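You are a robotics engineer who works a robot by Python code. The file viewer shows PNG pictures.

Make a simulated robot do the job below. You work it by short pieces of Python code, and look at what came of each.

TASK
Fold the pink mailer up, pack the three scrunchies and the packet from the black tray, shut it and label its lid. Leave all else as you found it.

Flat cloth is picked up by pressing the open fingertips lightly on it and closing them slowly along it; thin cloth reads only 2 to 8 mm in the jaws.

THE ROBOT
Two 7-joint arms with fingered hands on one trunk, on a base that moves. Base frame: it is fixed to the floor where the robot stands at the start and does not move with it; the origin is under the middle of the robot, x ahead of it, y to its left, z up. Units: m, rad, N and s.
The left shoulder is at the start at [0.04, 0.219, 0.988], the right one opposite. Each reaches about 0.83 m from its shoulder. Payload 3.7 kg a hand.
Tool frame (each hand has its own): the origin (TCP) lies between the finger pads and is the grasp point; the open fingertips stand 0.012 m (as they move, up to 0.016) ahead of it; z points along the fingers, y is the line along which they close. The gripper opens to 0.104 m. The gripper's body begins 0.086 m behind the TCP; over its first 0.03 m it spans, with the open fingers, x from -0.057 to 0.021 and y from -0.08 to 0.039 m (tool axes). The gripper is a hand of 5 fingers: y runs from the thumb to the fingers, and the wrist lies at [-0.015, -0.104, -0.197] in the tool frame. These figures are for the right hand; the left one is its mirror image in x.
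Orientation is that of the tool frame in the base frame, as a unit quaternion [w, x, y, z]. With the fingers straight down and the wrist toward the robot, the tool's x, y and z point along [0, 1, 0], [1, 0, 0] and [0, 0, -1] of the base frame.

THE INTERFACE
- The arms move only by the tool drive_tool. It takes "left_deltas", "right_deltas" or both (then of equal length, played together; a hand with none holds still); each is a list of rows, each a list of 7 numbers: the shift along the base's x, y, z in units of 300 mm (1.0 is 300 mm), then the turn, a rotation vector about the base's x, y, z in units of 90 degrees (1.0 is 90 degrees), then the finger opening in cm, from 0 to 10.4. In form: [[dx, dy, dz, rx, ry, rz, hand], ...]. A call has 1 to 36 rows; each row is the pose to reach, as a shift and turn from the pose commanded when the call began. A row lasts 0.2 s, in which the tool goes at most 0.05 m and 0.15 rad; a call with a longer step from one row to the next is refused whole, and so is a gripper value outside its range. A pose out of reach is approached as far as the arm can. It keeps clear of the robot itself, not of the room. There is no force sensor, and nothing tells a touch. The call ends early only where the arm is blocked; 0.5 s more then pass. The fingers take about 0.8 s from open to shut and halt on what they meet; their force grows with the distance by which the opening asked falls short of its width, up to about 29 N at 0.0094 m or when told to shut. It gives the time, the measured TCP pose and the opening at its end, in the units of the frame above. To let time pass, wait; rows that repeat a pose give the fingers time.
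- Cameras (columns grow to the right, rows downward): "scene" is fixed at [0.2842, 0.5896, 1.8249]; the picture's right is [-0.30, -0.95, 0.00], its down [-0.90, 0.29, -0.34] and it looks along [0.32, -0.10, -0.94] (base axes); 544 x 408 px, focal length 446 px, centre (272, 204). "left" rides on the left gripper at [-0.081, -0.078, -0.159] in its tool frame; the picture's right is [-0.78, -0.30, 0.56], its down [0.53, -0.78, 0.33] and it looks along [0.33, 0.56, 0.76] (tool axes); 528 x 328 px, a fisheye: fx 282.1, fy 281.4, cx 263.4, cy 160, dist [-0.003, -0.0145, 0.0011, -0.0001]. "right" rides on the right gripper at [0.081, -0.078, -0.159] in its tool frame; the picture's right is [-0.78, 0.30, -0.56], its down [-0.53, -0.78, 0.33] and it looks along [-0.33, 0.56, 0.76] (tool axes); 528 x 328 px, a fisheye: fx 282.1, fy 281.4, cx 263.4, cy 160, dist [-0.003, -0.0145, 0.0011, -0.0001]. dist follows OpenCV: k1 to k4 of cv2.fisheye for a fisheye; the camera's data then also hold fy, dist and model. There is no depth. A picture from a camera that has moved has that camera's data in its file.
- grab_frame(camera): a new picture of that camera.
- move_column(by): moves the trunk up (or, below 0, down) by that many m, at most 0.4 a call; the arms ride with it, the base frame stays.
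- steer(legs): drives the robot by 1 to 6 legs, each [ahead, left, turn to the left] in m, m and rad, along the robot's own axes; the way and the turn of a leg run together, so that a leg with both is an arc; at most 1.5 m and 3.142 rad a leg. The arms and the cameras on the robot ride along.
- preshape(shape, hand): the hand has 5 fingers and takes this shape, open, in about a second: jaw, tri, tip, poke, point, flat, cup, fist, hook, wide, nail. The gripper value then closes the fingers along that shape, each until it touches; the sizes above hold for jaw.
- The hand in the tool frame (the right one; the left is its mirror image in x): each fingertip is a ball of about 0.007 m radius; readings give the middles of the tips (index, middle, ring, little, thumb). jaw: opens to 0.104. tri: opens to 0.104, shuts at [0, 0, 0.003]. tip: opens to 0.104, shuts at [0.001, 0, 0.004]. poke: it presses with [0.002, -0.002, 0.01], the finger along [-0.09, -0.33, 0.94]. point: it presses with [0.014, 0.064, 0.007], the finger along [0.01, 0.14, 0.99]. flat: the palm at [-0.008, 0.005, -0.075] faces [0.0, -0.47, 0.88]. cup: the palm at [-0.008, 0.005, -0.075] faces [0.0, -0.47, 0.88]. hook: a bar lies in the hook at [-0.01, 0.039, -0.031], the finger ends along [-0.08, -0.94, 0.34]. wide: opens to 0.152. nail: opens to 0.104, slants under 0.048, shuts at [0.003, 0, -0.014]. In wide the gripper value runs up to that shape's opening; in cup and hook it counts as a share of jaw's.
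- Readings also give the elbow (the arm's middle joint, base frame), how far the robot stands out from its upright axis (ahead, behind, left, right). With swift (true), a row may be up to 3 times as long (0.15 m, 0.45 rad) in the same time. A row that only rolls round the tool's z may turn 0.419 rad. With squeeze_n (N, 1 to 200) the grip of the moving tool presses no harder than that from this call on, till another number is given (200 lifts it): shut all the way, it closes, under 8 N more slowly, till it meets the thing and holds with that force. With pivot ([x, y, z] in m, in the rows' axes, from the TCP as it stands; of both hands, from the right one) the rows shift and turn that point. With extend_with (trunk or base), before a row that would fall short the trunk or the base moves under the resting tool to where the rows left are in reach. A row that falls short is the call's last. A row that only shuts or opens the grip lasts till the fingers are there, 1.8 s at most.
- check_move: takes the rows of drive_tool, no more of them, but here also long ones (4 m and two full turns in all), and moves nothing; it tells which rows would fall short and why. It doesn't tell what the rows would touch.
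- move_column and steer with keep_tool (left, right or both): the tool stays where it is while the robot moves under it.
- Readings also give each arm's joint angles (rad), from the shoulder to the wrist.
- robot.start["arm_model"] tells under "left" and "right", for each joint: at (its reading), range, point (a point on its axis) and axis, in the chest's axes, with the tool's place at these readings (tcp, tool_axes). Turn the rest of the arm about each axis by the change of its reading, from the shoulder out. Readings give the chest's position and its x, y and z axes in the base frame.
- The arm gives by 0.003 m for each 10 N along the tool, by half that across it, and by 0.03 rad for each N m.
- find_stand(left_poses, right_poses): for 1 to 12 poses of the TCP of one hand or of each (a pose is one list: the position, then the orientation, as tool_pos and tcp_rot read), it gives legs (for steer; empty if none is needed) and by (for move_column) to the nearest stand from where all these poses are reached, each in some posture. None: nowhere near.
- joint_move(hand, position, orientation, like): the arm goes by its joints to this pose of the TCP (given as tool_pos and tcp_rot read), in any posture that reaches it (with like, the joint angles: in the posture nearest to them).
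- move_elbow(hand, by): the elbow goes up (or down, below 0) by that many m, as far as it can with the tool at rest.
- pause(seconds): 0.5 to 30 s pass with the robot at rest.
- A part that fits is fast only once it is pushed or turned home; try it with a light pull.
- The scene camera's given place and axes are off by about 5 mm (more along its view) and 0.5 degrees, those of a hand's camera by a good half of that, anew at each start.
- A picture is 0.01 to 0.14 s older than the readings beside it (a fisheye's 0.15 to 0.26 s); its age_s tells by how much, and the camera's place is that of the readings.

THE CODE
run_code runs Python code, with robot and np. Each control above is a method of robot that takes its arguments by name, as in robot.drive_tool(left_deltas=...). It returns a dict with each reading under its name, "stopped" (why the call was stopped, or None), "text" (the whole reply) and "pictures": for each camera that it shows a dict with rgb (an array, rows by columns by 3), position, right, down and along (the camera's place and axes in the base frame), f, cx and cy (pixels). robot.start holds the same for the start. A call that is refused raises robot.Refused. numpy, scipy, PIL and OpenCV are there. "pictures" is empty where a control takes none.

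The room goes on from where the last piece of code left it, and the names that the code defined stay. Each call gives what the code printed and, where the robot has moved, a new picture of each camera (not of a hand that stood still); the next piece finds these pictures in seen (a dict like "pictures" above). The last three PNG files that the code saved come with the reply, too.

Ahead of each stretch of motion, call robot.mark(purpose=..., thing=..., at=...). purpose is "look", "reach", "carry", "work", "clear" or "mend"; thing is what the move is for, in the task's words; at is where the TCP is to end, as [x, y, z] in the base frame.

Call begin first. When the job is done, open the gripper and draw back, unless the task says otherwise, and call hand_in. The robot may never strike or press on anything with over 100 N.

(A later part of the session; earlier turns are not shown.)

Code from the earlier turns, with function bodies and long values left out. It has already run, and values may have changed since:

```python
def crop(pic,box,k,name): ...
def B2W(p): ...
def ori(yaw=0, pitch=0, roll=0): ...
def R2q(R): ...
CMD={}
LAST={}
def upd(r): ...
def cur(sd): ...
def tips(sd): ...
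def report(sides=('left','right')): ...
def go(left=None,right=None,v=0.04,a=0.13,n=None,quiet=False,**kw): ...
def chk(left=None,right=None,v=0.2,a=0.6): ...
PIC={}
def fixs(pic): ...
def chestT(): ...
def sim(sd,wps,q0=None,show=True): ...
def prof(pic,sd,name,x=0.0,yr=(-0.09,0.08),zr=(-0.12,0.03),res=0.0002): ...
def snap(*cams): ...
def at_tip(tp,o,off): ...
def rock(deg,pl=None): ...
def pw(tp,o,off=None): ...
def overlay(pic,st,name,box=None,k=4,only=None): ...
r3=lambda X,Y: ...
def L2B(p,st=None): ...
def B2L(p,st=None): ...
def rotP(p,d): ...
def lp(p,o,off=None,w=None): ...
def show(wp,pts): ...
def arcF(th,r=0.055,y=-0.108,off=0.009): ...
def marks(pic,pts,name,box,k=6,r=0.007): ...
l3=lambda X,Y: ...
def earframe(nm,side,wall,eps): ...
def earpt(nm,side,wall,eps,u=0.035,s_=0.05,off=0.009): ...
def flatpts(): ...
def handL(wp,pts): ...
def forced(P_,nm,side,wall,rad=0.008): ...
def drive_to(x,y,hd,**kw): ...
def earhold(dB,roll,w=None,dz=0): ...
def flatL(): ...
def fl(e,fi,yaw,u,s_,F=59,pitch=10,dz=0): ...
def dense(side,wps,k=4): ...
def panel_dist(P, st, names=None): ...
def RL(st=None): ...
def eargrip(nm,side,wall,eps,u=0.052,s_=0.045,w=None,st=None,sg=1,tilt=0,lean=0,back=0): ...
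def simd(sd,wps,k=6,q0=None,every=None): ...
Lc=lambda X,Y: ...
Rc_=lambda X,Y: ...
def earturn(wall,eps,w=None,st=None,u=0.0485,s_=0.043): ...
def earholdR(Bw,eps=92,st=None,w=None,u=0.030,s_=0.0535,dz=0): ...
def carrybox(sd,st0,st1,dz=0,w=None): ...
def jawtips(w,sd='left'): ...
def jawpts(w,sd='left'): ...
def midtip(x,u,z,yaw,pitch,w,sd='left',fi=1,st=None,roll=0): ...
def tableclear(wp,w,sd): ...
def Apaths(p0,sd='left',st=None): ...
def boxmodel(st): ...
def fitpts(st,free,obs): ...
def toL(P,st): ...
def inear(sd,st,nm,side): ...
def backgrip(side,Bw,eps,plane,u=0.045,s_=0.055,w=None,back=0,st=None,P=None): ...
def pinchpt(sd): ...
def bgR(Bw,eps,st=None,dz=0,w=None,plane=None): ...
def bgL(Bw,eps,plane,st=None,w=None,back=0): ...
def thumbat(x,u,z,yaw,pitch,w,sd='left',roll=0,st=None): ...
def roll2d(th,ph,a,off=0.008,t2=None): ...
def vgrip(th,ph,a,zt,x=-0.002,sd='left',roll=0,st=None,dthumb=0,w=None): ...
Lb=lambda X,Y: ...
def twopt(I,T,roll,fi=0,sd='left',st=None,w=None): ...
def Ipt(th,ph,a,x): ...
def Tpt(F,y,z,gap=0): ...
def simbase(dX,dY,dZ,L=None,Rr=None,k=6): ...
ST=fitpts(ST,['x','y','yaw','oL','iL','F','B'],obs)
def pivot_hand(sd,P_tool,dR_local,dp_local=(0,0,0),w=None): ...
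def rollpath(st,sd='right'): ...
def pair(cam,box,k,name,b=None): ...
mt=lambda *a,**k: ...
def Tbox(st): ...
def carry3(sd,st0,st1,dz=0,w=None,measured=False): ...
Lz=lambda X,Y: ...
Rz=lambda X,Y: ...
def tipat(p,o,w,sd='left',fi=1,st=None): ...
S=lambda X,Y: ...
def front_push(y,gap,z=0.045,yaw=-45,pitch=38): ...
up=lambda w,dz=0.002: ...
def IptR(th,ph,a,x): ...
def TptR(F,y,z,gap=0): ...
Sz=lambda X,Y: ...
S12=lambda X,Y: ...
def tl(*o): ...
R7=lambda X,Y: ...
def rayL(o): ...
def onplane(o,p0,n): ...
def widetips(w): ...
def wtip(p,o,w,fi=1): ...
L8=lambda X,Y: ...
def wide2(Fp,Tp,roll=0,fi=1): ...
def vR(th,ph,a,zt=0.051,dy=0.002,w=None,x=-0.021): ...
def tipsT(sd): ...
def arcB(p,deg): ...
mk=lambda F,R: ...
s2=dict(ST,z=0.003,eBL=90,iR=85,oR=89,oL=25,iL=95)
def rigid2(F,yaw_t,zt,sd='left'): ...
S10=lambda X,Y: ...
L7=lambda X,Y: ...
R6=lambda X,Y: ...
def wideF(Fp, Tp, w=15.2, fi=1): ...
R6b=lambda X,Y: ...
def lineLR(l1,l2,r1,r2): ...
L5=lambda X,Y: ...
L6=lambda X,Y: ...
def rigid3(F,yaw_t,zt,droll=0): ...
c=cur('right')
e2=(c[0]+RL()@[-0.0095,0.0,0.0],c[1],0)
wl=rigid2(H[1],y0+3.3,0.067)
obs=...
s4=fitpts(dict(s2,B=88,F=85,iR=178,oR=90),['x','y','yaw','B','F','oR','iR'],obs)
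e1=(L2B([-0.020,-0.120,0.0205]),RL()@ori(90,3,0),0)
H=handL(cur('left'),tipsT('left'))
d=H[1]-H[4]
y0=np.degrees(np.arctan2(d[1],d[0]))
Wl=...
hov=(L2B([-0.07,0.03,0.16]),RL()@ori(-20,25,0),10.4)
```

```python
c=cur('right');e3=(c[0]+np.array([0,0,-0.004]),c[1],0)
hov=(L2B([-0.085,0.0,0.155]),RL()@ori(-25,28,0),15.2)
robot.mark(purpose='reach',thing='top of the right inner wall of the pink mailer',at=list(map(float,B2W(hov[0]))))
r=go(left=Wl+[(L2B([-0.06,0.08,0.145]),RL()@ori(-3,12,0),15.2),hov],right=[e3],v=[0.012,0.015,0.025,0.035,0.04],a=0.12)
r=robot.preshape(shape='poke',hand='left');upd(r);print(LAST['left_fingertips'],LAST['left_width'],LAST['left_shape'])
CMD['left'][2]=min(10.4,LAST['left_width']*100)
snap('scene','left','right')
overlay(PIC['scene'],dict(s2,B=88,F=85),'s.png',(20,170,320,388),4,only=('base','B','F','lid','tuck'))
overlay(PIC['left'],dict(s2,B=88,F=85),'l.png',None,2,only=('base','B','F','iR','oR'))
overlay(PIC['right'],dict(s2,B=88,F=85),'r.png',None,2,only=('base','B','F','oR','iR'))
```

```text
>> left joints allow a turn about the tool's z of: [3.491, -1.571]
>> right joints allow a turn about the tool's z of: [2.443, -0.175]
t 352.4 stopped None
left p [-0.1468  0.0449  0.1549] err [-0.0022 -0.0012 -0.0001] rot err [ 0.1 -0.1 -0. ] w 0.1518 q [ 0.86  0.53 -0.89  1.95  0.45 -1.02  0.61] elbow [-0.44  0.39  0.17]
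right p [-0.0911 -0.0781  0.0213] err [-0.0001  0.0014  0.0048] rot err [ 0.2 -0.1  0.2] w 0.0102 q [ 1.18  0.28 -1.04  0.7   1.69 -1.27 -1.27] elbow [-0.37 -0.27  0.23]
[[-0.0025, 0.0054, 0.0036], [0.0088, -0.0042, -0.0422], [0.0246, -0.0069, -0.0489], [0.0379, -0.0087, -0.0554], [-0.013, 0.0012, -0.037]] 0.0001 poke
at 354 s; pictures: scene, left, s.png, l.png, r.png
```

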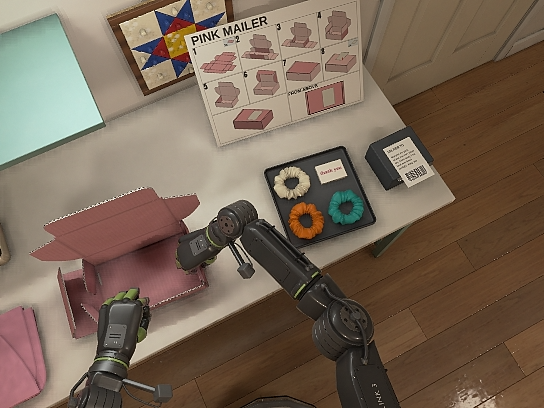

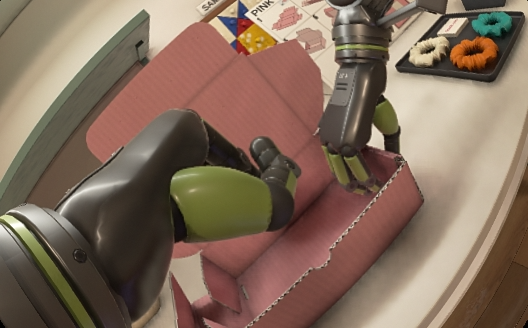

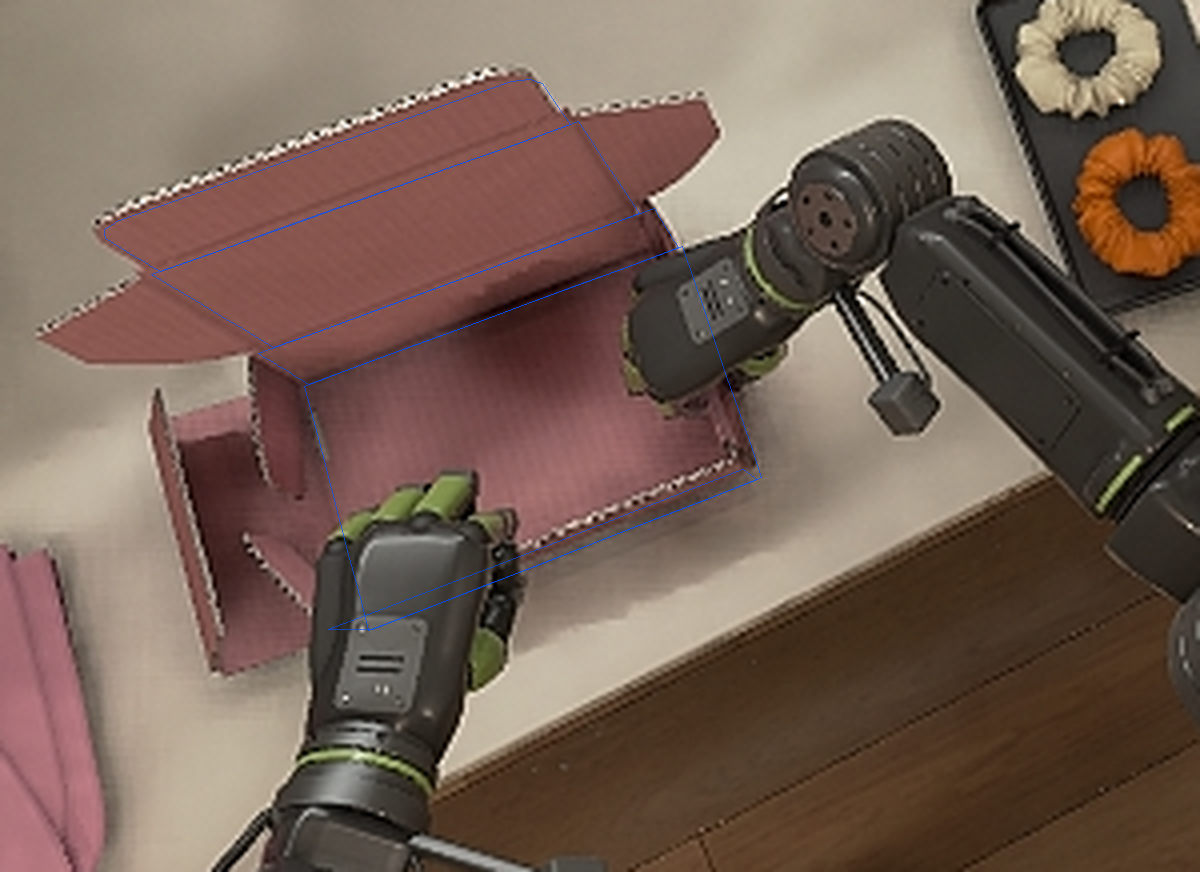

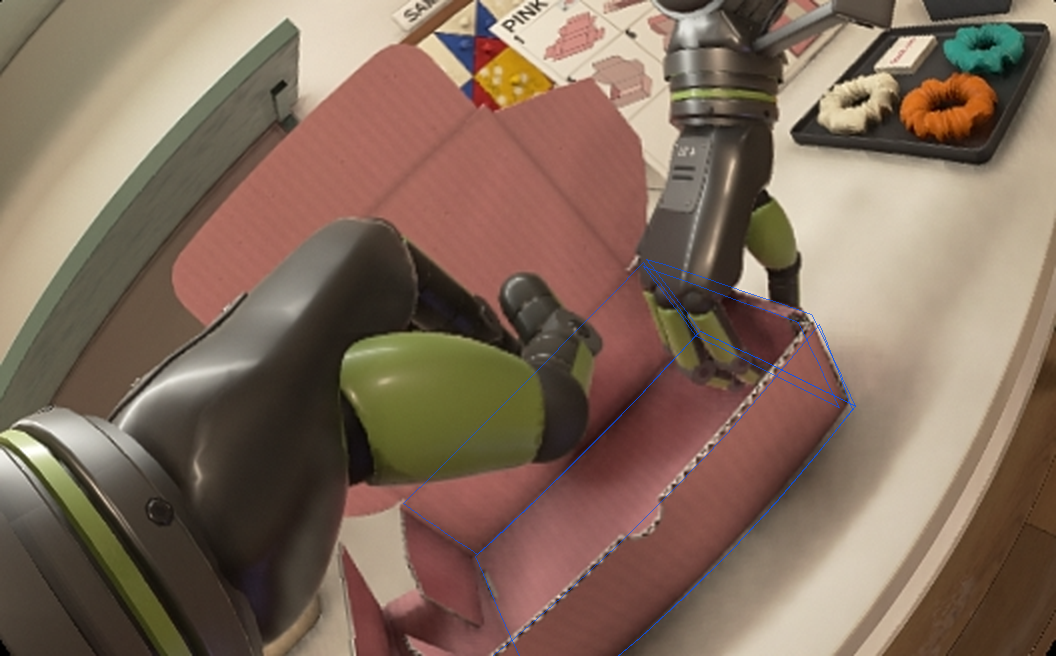

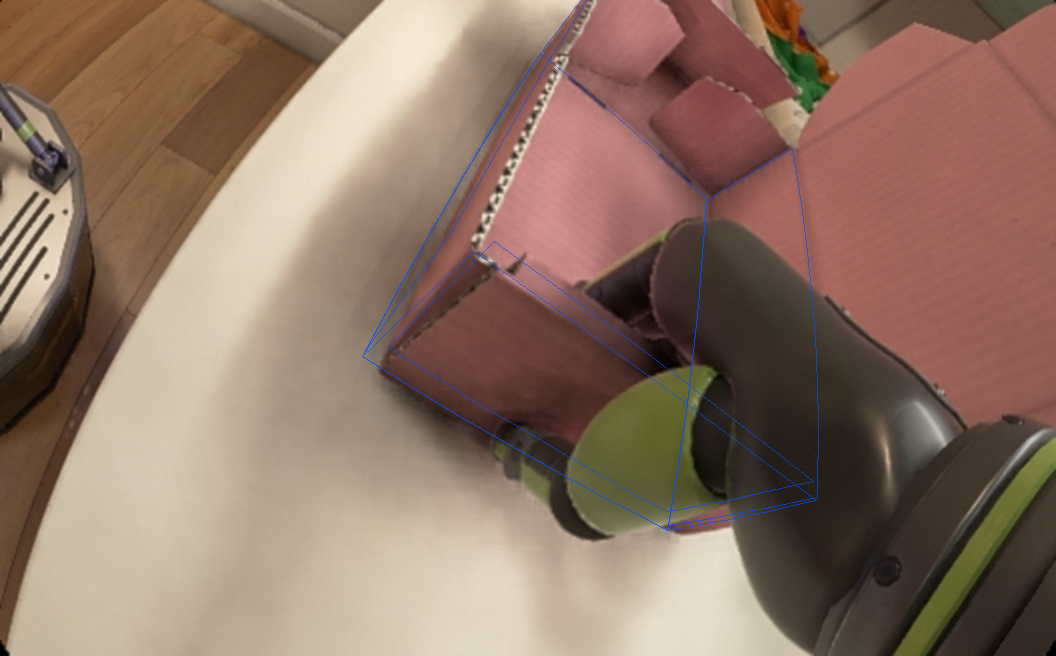

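```python
obs=[S(143,274)+('lid',2),S(563,112)+('lid',3),S(250,357)+('B',2),S(755,468)+('base',0),Lc(477,552)+('base',2),Lc(402,505)+('B',2),Rc_(380,372)+('base',0),Rc_(476,248)+('F',3),Rc_(497,268)+('oR',3),Lc(808,325)+('F',3),Lc(851,403)+('base',0),Rc_(708,196)+('base',2),Rc_(526,255)+('iR',0)]
s4=fitpts(dict(s2,B=88,F=85,iR=180,oR=90),['x','y','yaw','B','F','oR'],obs)
ST.update(x=s4['x'],y=s4['y'],yaw=s4['yaw'],B=s4['B'],F=s4['F']);s2.update(x=ST['x'],y=ST['y'],yaw=ST['yaw'])
print(B2L(tips('right')).round(4))
print('spine inner front',tl(Rc_(526,255),Lc(790,315)),'outer',tl(Rc_(500,272),Lc(808,312)))
PK=np.array([-0.0025,0.0054,0.0036])
def poke(p,o,sd='left',w=0):
    R=ori(*o);t=PK if sd=='left' else PK*[-1,1,1]
    return (L2B(np.array(p)-R@t),RL()@R,w)
o=(-28,48,0)
Wp=[poke((-0.112,-0.07,0.11),o),poke((-0.104,-0.102,0.064),o),poke((-0.085,-0.102,0.064),o),poke((-0.063,-0.116,0.088),o)]
simd('left',Wp)
for w in Wp: print(handL(w,[[-0.081,-0.078,-0.159],[0,0.041,-0.04],[-0.024,0,-0.04],[0.015,-0.104,-0.197]]).round(3).tolist())
print(handL(cur('right'),[[0.081,-0.078,-0.159]]).round(3))
crop(PIC['left'],(340,120,440,220),9,'l.png')
```

```text
{'x': -0.0552, 'y': 0.0393, 'yaw': -4.0417, 'B': 88.0199, 'F': 84.6662, 'oR': 90.6324} res [ 0.3 -0.1  1.1  0.   0.4 -1.1  0.8 -0.4 -2.6  3.  -0.9 -0.1  0.2 -1.8 -0.2  0.2  1.5 -0.5  0.6 -2.6 -2.5 -0.7  0.1  0.8 -3.7  0.6]
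[[-0.0338 -0.1088  0.0187]
 [-0.0163 -0.1084  0.0198]
 [-0.0009 -0.1071  0.023 ]
 [ 0.0142 -0.1087  0.0348]
 [-0.0292 -0.1273  0.0198]]
spine inner front (array([-0.0735, -0.1139,  0.082 ]), array([0.0011, 0.0011])) outer (array([-0.0775, -0.1207,  0.0786]), array([0.0019, 0.0019]))
left [-0.176 -0.017  0.108] [ 0.44  0.37 -0.84  1.95 -0.19 -0.6   0.74] e 0.0 elb [-0.52  0.34  0.08] wr [-0.35  0.11  0.16]
left [-0.17  -0.05   0.062] [ 0.37  0.24 -0.83  1.78 -0.34 -0.48  0.76] e 0.0 elb [-0.53  0.3   0.06] wr [-0.35  0.08  0.12]
left [-0.151 -0.051  0.062] [ 0.42  0.23 -0.83  1.71 -0.31 -0.46  0.76] e 0.0 elb [-0.52  0.29  0.06] wr [-0.33  0.08  0.12]
left [-0.13  -0.067  0.086] [ 0.52  0.19 -0.85  1.66 -0.26 -0.5   0.75] e 0.0 elb [-0.49  0.28  0.08] wr [-0.31  0.06  0.14]
[[-0.305, -0.056, 0.157], [-0.118, -0.064, 0.166], [-0.154, -0.072, 0.135], [-0.3, 0.05, 0.163]]
[[-0.297, -0.088, 0.111], [-0.11, -0.096, 0.12], [-0.146, -0.104, 0.089], [-0.292, 0.018, 0.117]]
[[-0.278, -0.088, 0.111], [-0.091, -0.096, 0.12], [-0.127, -0.104, 0.089], [-0.273, 0.018, 0.117]]
[[-0.256, -0.102, 0.135], [-0.069, -0.11, 0.144], [-0.105, -0.118, 0.113], [-0.251, 0.004, 0.141]]
[[-0.11  -0.205  0.171]]
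at 354 s; pictures: l.png
```

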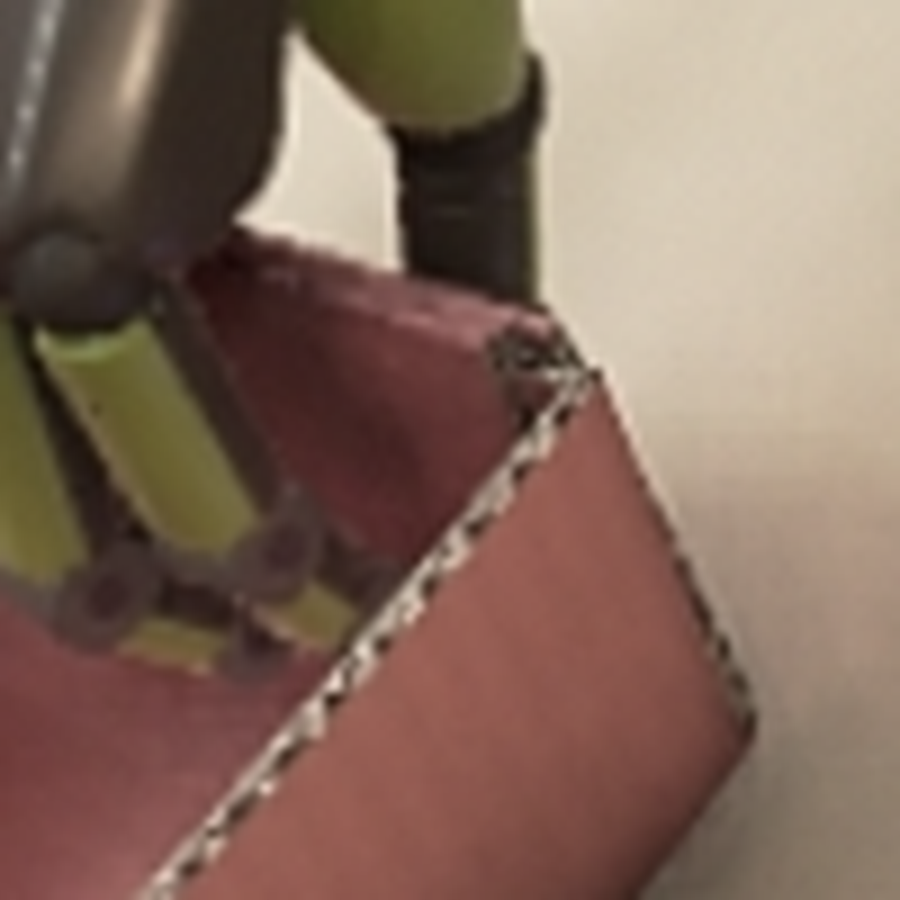

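```python
o=(-28,45,0)
Wp=[poke((-0.110,-0.075,0.105),o),poke((-0.100,-0.104,0.065),o),poke((-0.091,-0.104,0.065),o),poke((-0.080,-0.104,0.065),o)]
robot.mark(purpose='work',thing='front wall of the pink mailer',at=list(map(float,B2W(Wp[-1][0]))))
r=go(left=Wp,v=[0.04,0.03,0.01,0.004],a=0.12)
print(B2L(tips('left'))[0].round(4),LAST['left_fingertips']);report(('right',))
snap('scene','left','right')
overlay(PIC['scene'],dict(s2,B=88,F=88),'s.png',(20,170,320,388),4,only=('base','B','F','lid','tuck'))
overlay(PIC['left'],dict(s2,B=88,F=88),'l.png',None,2,only=('base','B','F','iR','oR'))
overlay(PIC['right'],dict(s2,B=88,F=88),'r.png',None,2,only=('base','B','F','oR','iR'))
```

```text
>> left joints allow a turn about the tool's z of: [3.665, -0.524]
t 356.3 stopped None
left p [-0.1488 -0.0539  0.0646] err [-0.0024 -0.0006  0.0009] rot err [-0.1 -0.1 -0. ] w 0.0001 q [ 0.48  0.23 -0.88  1.7  -0.25 -0.53  0.76] elbow [-0.5   0.3   0.07]
[-0.0901 -0.1011  0.0606] [[-0.0029, -0.0044, 0.0013], [0.0081, -0.0035, -0.0468], [0.0254, -0.0069, -0.055], [0.0377, -0.0086, -0.0606], [-0.0056, -0.0049, -0.0413]]
t 356.3 stopped None
right p [-0.0909 -0.0779  0.0212] err [0.0001 0.0016 0.0047] rot err [ 0.3 -0.3  0. ] w 0.0111 q [ 1.18  0.27 -1.04  0.69  1.69 -1.27 -1.28] elbow [-0.37 -0.27  0.24]
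at 356 s; pictures: scene, left, s.png, l.png, r.png
```

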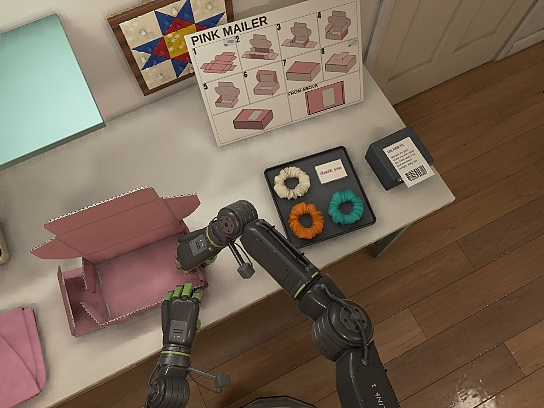

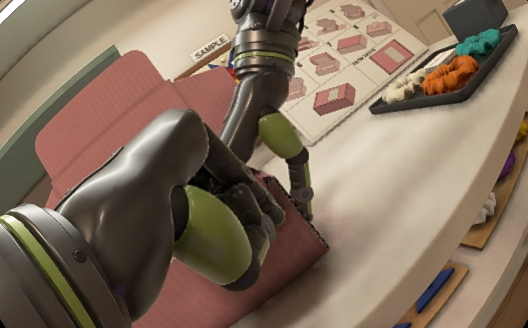

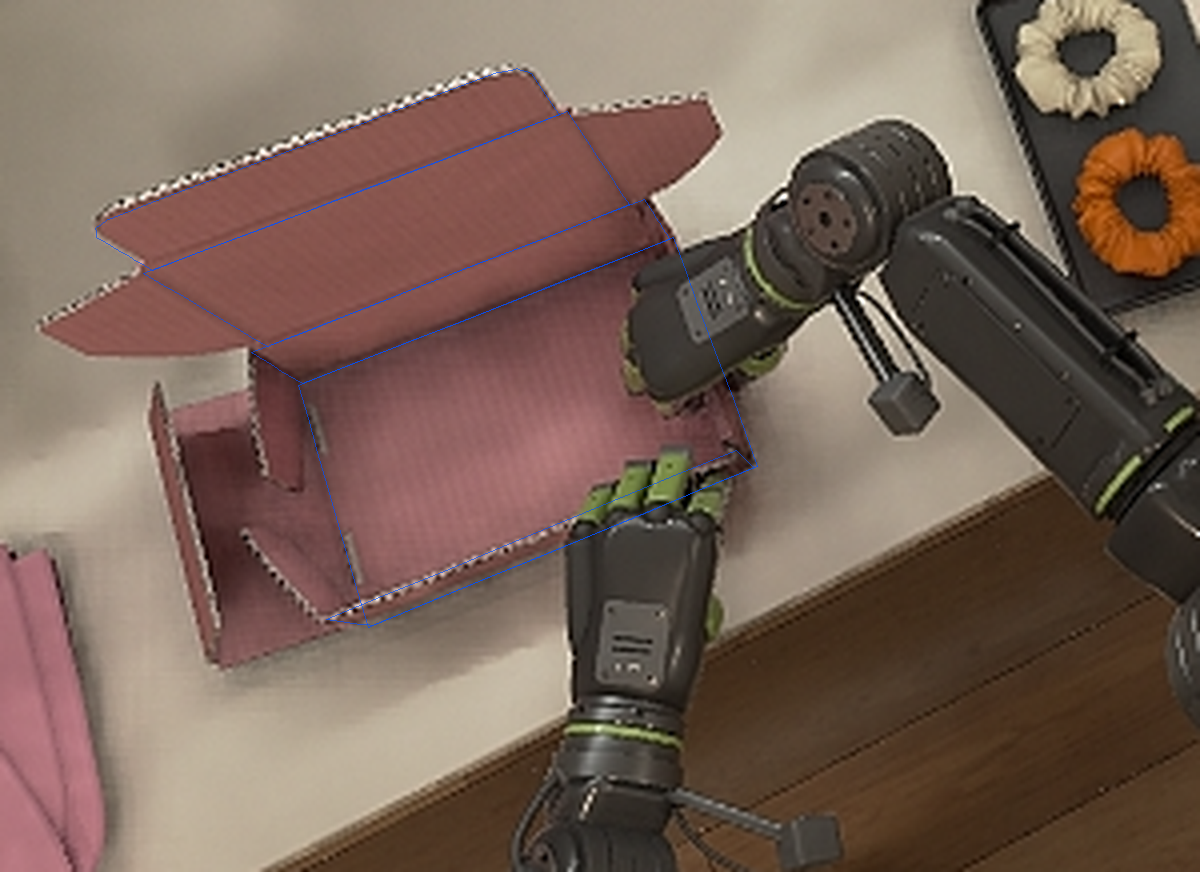

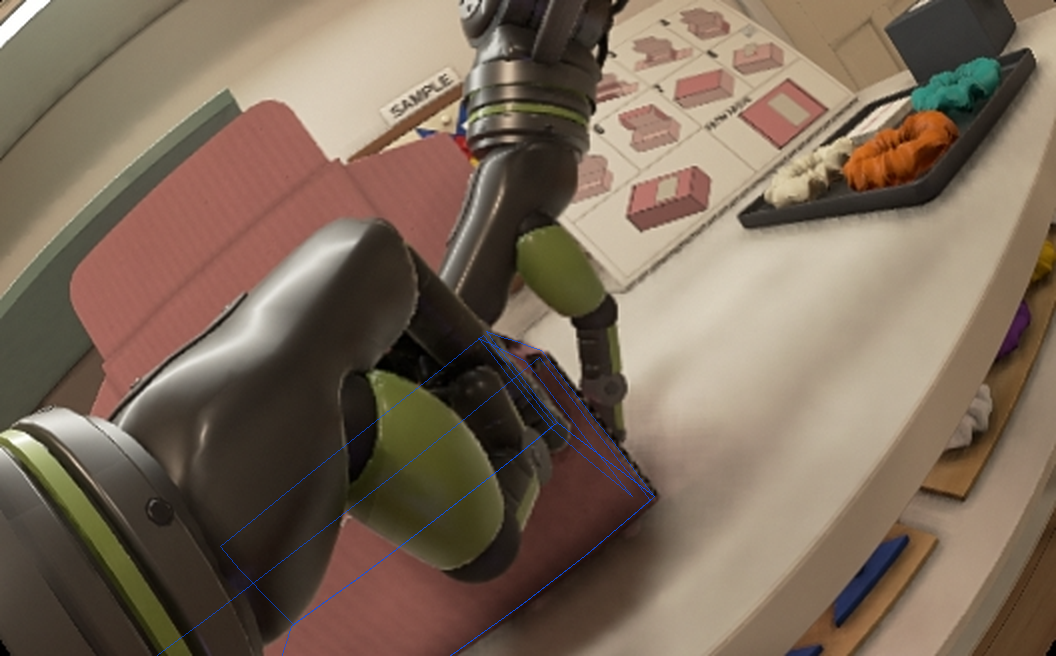

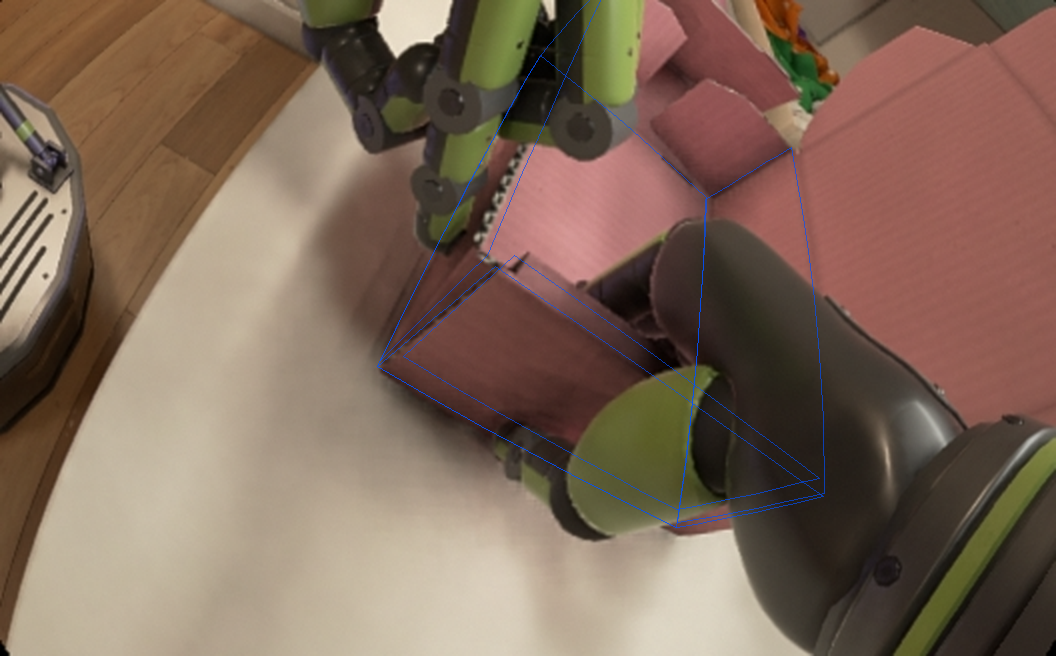

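```python
c=cur('left')
r=go(left=[(c[0]+RL()@[0.008,0,0.002],c[1],0)],v=0.003)
print(B2L(tips('left'))[0].round(4),LAST['left_fingertips']);report(('right',))
snap('scene','left','right')
overlay(PIC['scene'],dict(s2,B=88,F=88),'s.png',(20,170,320,388),4,only=('base','B','F','lid','tuck'))
overlay(PIC['right'],dict(s2,B=88,F=88),'r.png',None,2,only=('base','B','F','oR','iR'))
```

```text
>> left joints allow a turn about the tool's z of: [3.665, -0.524]
t 357.4 stopped None
left p [-0.1418 -0.0527  0.0633] err [-0.0034  0.0011 -0.0024] rot err [0.1 0.3 0.2] w 0.0001 q [ 0.5   0.23 -0.88  1.68 -0.23 -0.53  0.75] elbow [-0.5   0.3   0.08]
[-0.0827 -0.1002  0.0604] [[-0.0033, -0.003, 0.0011], [0.0081, -0.0035, -0.0468], [0.0254, -0.0069, -0.055], [0.0377, -0.0086, -0.0606], [-0.0061, -0.0027, -0.0402]]
t 357.4 stopped None
right p [-0.0884 -0.0774  0.0212] err [0.0027 0.0021 0.0047] rot err [ 0.3 -0.4 -0.2] w 0.0111 q [ 1.18  0.27 -1.04  0.69  1.68 -1.27 -1.27] elbow [-0.37 -0.27  0.24]
at 358 s; pictures: scene, left, s.png, r.png
```

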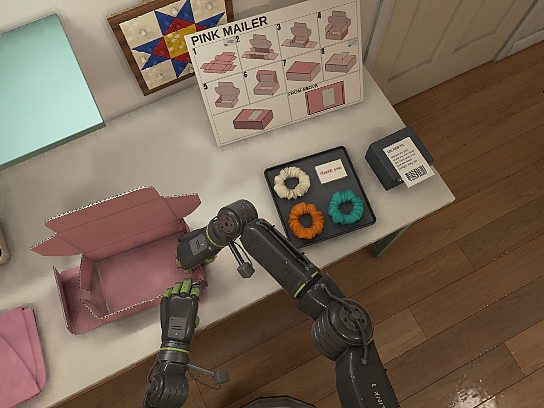

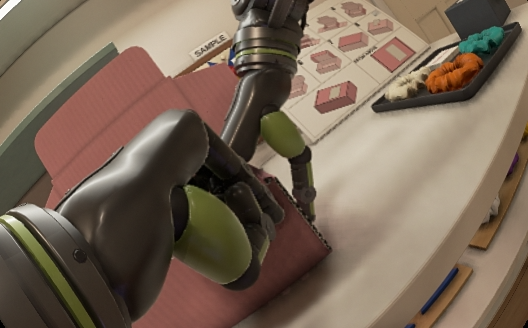

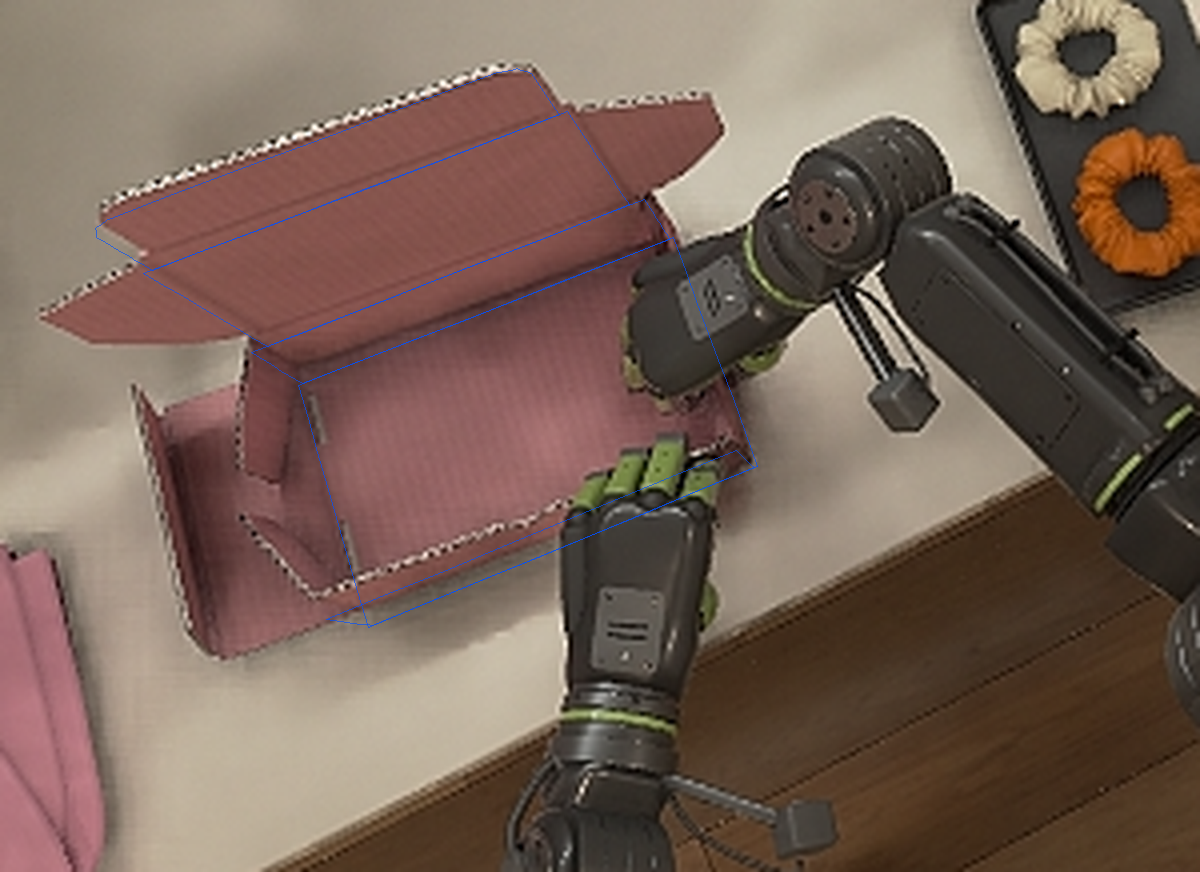

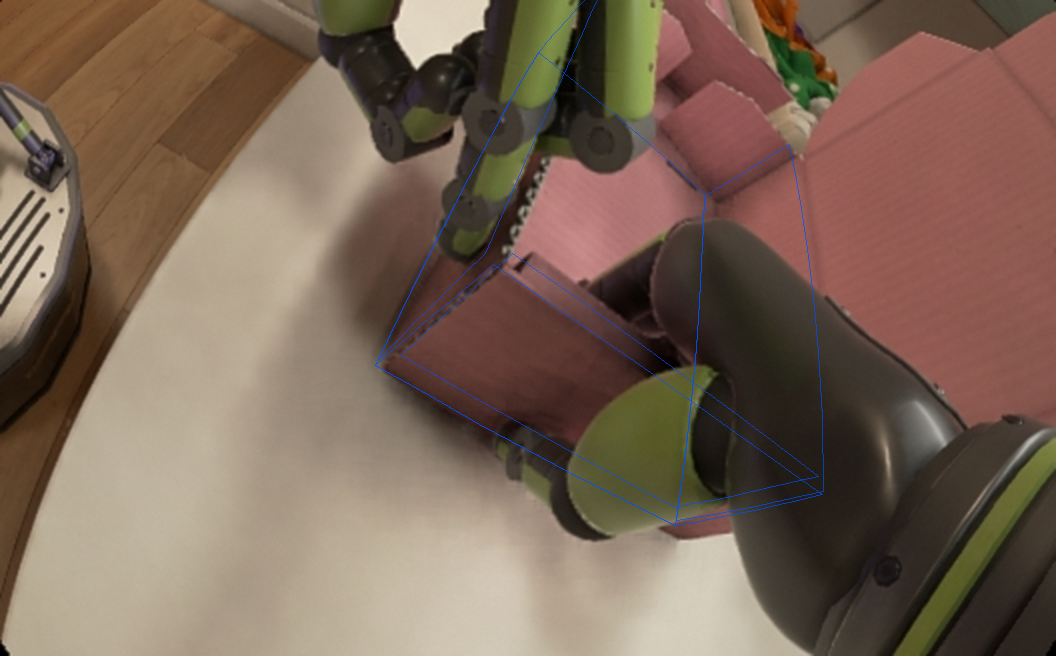

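```python
PK=np.array([-0.003,-0.002,0.0015])
o=(-28,45,0)
Wp=[poke((-0.094,-0.104,0.066),o),poke((-0.092,-0.110,0.092),o),poke((-0.064,-0.117,0.097),o)]
robot.mark(purpose='work',thing='top of the right inner wall of the pink mailer: press it down',at=list(map(float,B2W(poke((-0.064,-0.117,0.08),o)[0]))))
r=go(left=Wp,v=[0.015,0.025,0.02],a=0.12)
print(B2L(tips('left'))[0].round(4),LAST['left_fingertips']);report(('right',))
snap('scene','left','right')
overlay(PIC['scene'],dict(s2,B=88,F=88),'s.png',(20,170,320,388),4,only=('base','B','F','lid','tuck'))
crop(PIC['right'],(170,60,350,200),6,'r.png')
crop(PIC['left'],(200,120,360,280),6,'l.png')
```

```text
>> left joints allow a turn about the tool's z of: [3.491, -0.524]
t 359.8 stopped None
left p [-0.1268 -0.0683  0.0992] err [-0.0014  0.0022 -0.0003] rot err [-0.  -0.1  0.3] w 0.0001 q [ 0.61  0.2  -0.91  1.68 -0.17 -0.61  0.75] elbow [-0.47  0.29  0.09]
[-0.063  -0.1162  0.0967] [[-0.003, 0.0, 0.0036], [0.0082, -0.0038, -0.0467], [0.0254, -0.0069, -0.055], [0.0377, -0.0086, -0.0606], [-0.0061, -0.0027, -0.0402]]
t 359.8 stopped None
right p [-0.0893 -0.079   0.0209] err [0.0017 0.0005 0.0044] rot err [ 0.3 -0.1 -0.1] w 0.0111 q [ 1.18  0.28 -1.04  0.7   1.68 -1.27 -1.27] elbow [-0.37 -0.27  0.24]
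at 360 s; pictures: scene, left, s.png, r.png, l.png
```

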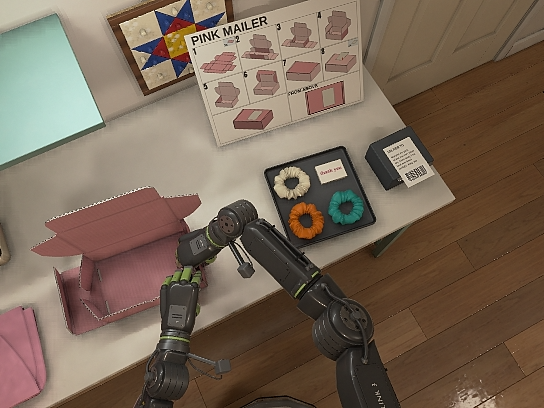

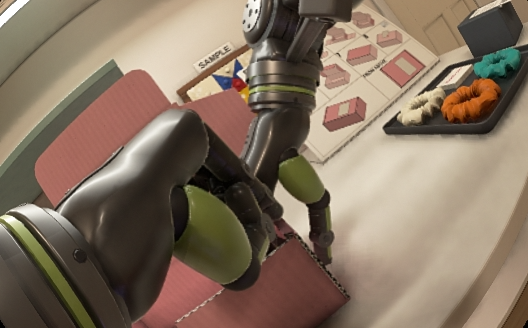

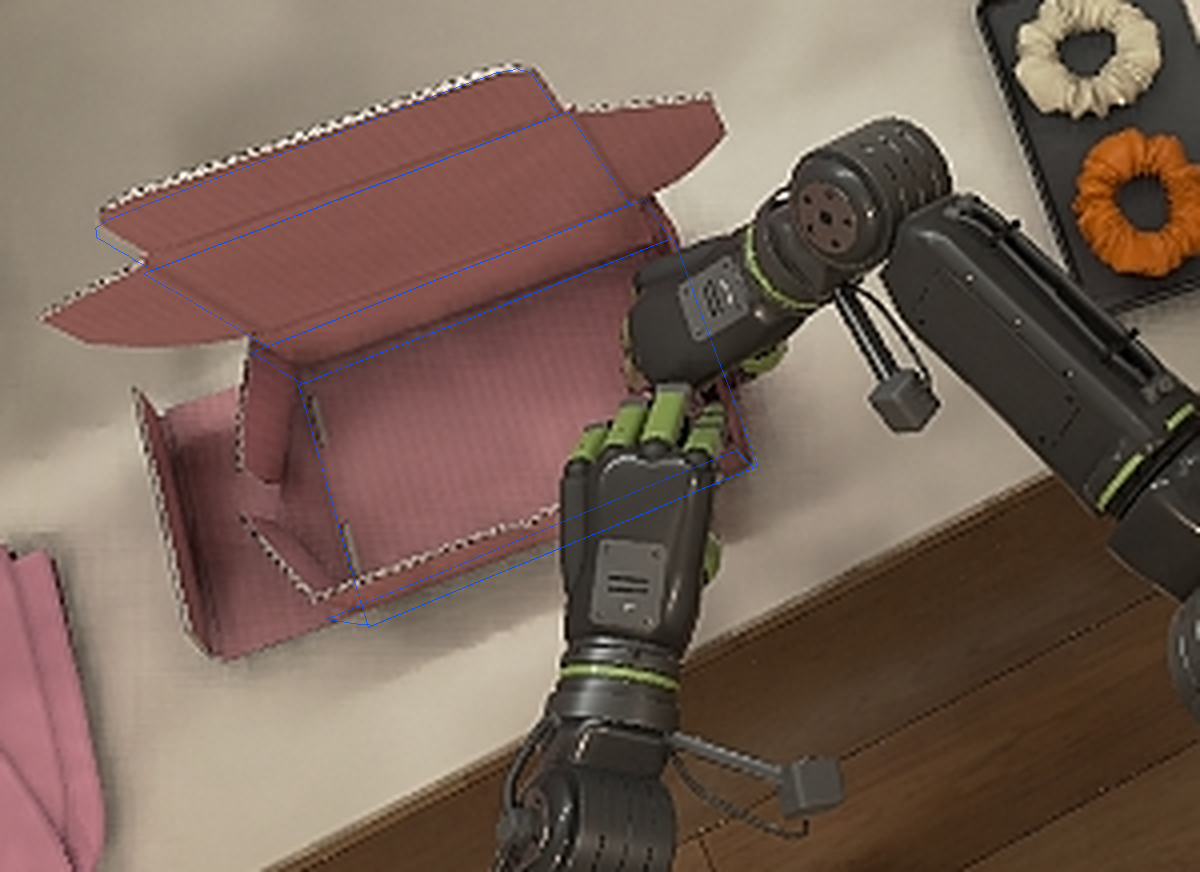

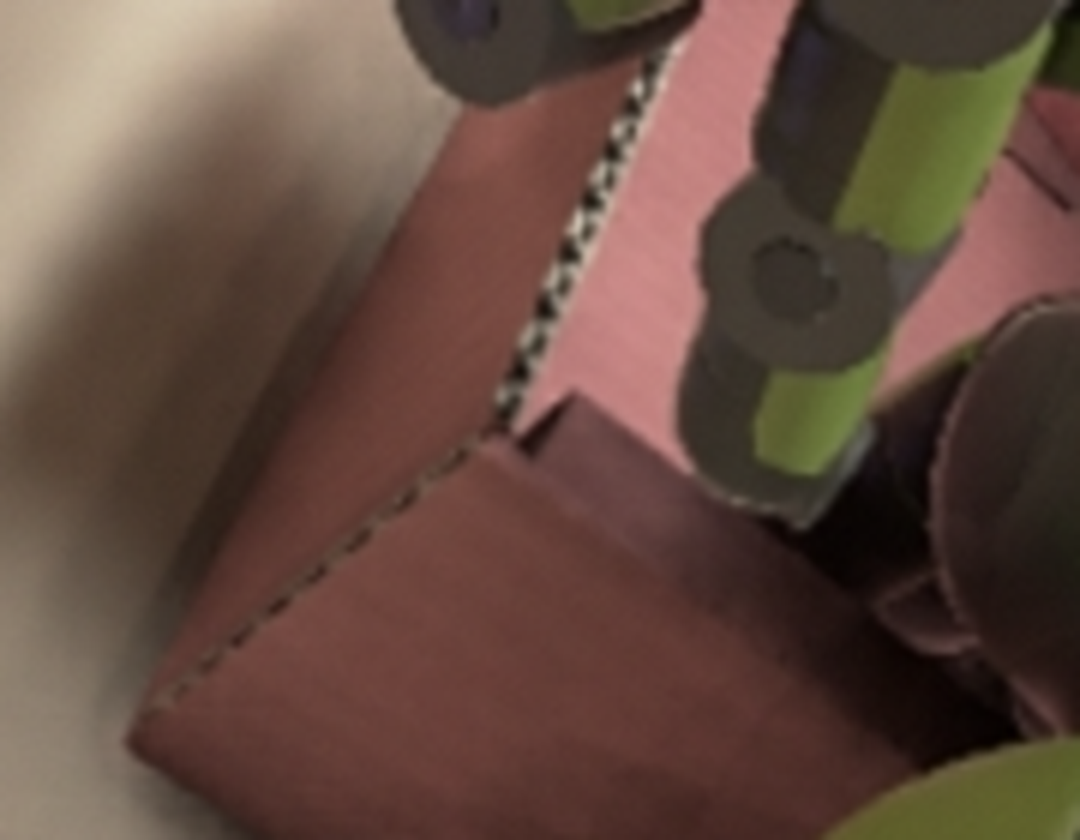

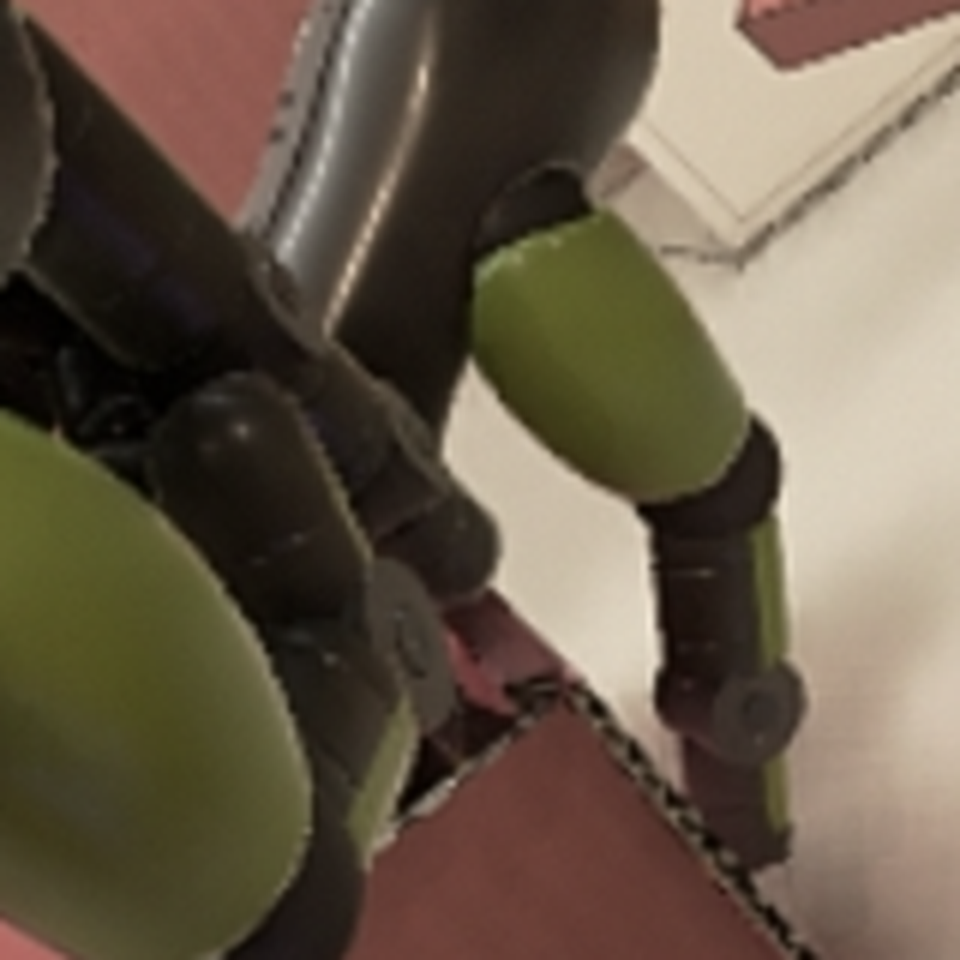

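```python
R6c=lambda X,Y:(PIC['right'],170+X/6-0.5,60+Y/6-0.5)
L6c=lambda X,Y:(PIC['left'],200+X/6-0.5,120+Y/6-0.5)
print('tip',tl(R6c(762,430),L6c(450,548)),B2L(tips('left'))[0].round(4))
print('inner',tl(R6c(575,392),L6c(507,686)),'outer',tl(R6c(520,460),L6c(562,680)))
print(B2L(tips('right')).round(4))
```

```text
tip (array([-0.0615, -0.1166,  0.0968]), array([0.0009, 0.0009])) [-0.063  -0.1162  0.0967]
inner (array([-0.0711, -0.1111,  0.0829]), array([0.001, 0.001])) outer (array([-0.0718, -0.1166,  0.0789]), array([0.0006, 0.0006]))
[[-0.03   -0.1088  0.0179]
 [-0.0146 -0.1088  0.0194]
 [ 0.0014 -0.1101  0.0223]
 [ 0.016  -0.1104  0.0353]
 [-0.0267 -0.1273  0.02  ]]
at 360 s; pictures: none, as the robot has not moved
```

```python
c=cur('left');t0=B2L(tips('left'))[0]
mv=lambda tgt:(c[0]+RL()@(np.array(tgt)-t0),c[1],0)
cr=cur('right')
r=go(left=[mv((-0.0625,-0.1135,0.091)),mv((-0.0625,-0.1135,0.078))],right=[cr,(cr[0]+np.array([0,0,-0.002]),cr[1],0)],v=[0.008,0.004])
print(B2L(tips('left'))[0].round(4),LAST['left_fingertips'],B2L(tips('right')).round(4))
print([l for l in r['text'].split('\n') if not l.startswith(('left_','right_'))][:5])
snap('scene','left','right')
crop(PIC['right'],(170,60,350,200),6,'r.png')
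crop(PIC['left'],(200,120,360,280),6,'l.png')
```

```text
>> left joints allow a turn about the tool's z of: [3.491, -0.524]
>> right joints allow a turn about the tool's z of: [1.571, -0.175]
t 361.3 stopped None
left p [-0.1288 -0.0687  0.0858] err [-0.0041 -0.0008  0.005 ] rot err [-0.5 -0.6 -0.1] w 0.0001 q [ 0.57  0.2  -0.9   1.64 -0.2  -0.55  0.76] elbow [-0.48  0.28  0.09]
right p [-0.0892 -0.079   0.0207] err [0.0018 0.0005 0.0062] rot err [ 0.4 -0.3  0. ] w 0.0112 q [ 1.18  0.27 -1.04  0.67  1.69 -1.27 -1.29] elbow [-0.37 -0.27  0.24]
[-0.0629 -0.1174  0.0857] [[-0.0026, 0.0032, 0.0035], [0.0082, -0.0038, -0.0467], [0.0254, -0.0069, -0.055], [0.0377, -0.0086, -0.0606], [-0.0061, -0.0027, -0.0402]] [[-0.0299 -0.1088  0.0177]
 [-0.0145 -0.1088  0.0192]
 [ 0.0015 -0.1101  0.0222]
 [ 0.0161 -0.1104  0.0352]
 [-0.0266 -0.1273  0.0198]]
['t: 361.3', "left joints allow a turn about the tool's z of: [3.491, -0.524]", "right joints allow a turn about the tool's z of: [1.571, -0.175]", 'trunk travel left (down, up): [-0.339, 0.132]', 'robot x, y, heading: [-0.0677, 0.6913, 0.16]']
at 361 s; pictures: scene, left, r.png, l.png
```

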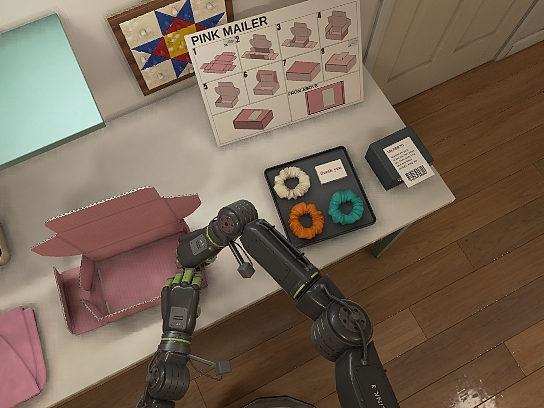

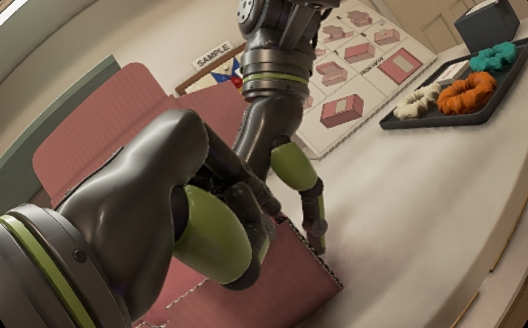

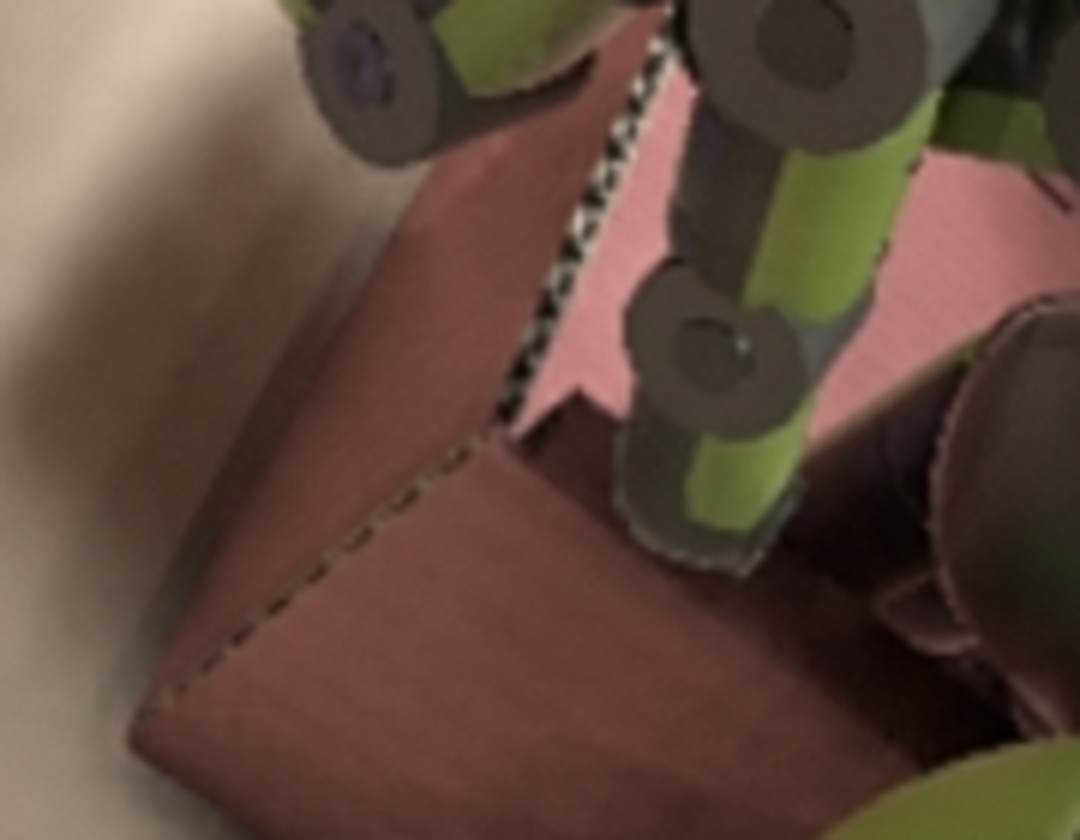

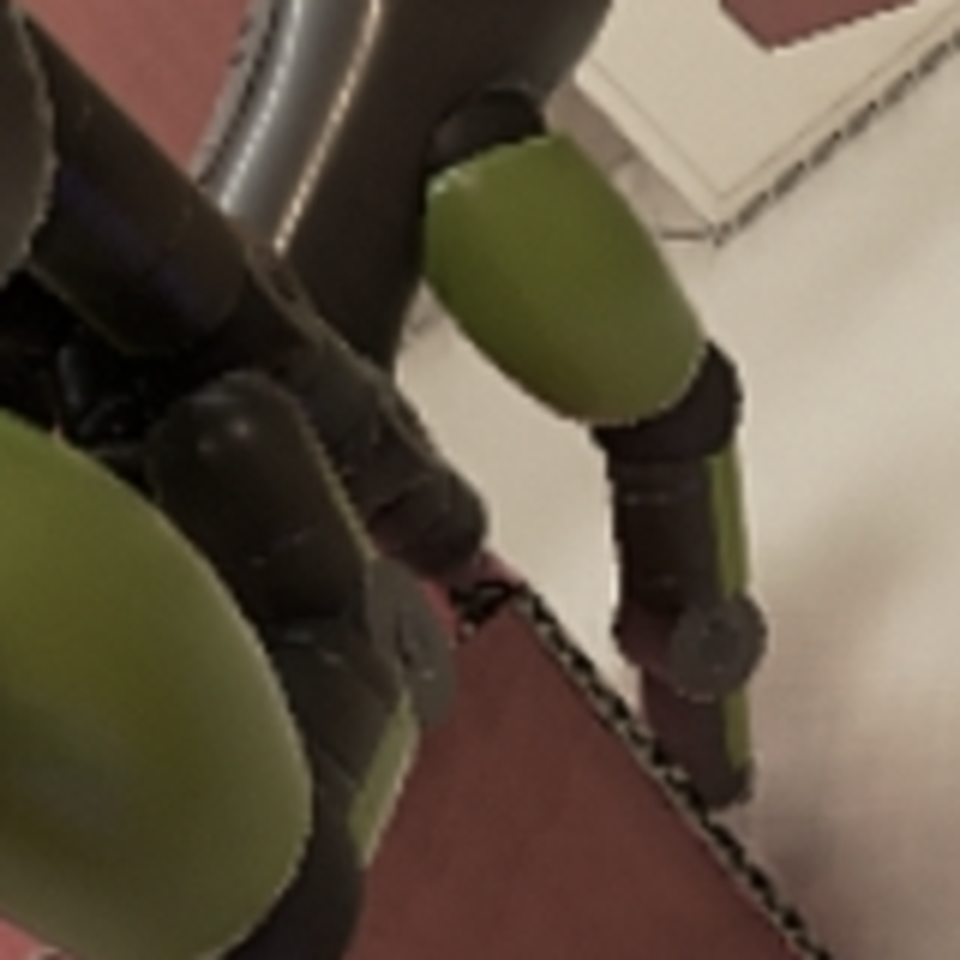

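```python
PK=np.array([-0.003,0.001,0.0035])
o=(-28,42,0)
Wp=[poke((-0.064,-0.113,0.092),o),poke((-0.064,-0.1095,0.092),o),poke((-0.062,-0.109,0.074),o)]
r=go(left=Wp,v=[0.008,0.008,0.005])
print(B2L(tips('left'))[0].round(4),LAST['left_fingertips'][0],B2L(tips('right')).round(4));report(('right',))
snap('scene','left','right')
crop(PIC['right'],(170,60,350,200),6,'r.png')
crop(PIC['left'],(200,120,360,280),6,'l.png')
```

```text
>> left joints allow a turn about the tool's z of: [3.665, -0.524]
t 363.0 stopped None
left p [-0.13   -0.0608  0.0869] err [-0.0042  0.0001  0.011 ] rot err [-0.6 -0.6 -0.5] w 0.0001 q [ 0.61  0.23 -0.92  1.67 -0.12 -0.61  0.73] elbow [-0.47  0.29  0.09]
[-0.0656 -0.1082  0.0856] [-0.0018, 0.0014, 0.0031] [[-0.0309 -0.1093  0.0173]
 [-0.0122 -0.1079  0.0192]
 [ 0.0018 -0.1098  0.0223]
 [ 0.0183 -0.1096  0.0337]
 [-0.0263 -0.1271  0.0195]]
t 363.0 stopped None
right p [-0.089  -0.0787  0.0208] err [0.002  0.0008 0.0063] rot err [ 0.3 -0.4 -0.1] w 0.0107 q [ 1.18  0.27 -1.04  0.67  1.69 -1.27 -1.29] elbow [-0.37 -0.27  0.24]
at 363 s; pictures: scene, left, r.png, l.png
```

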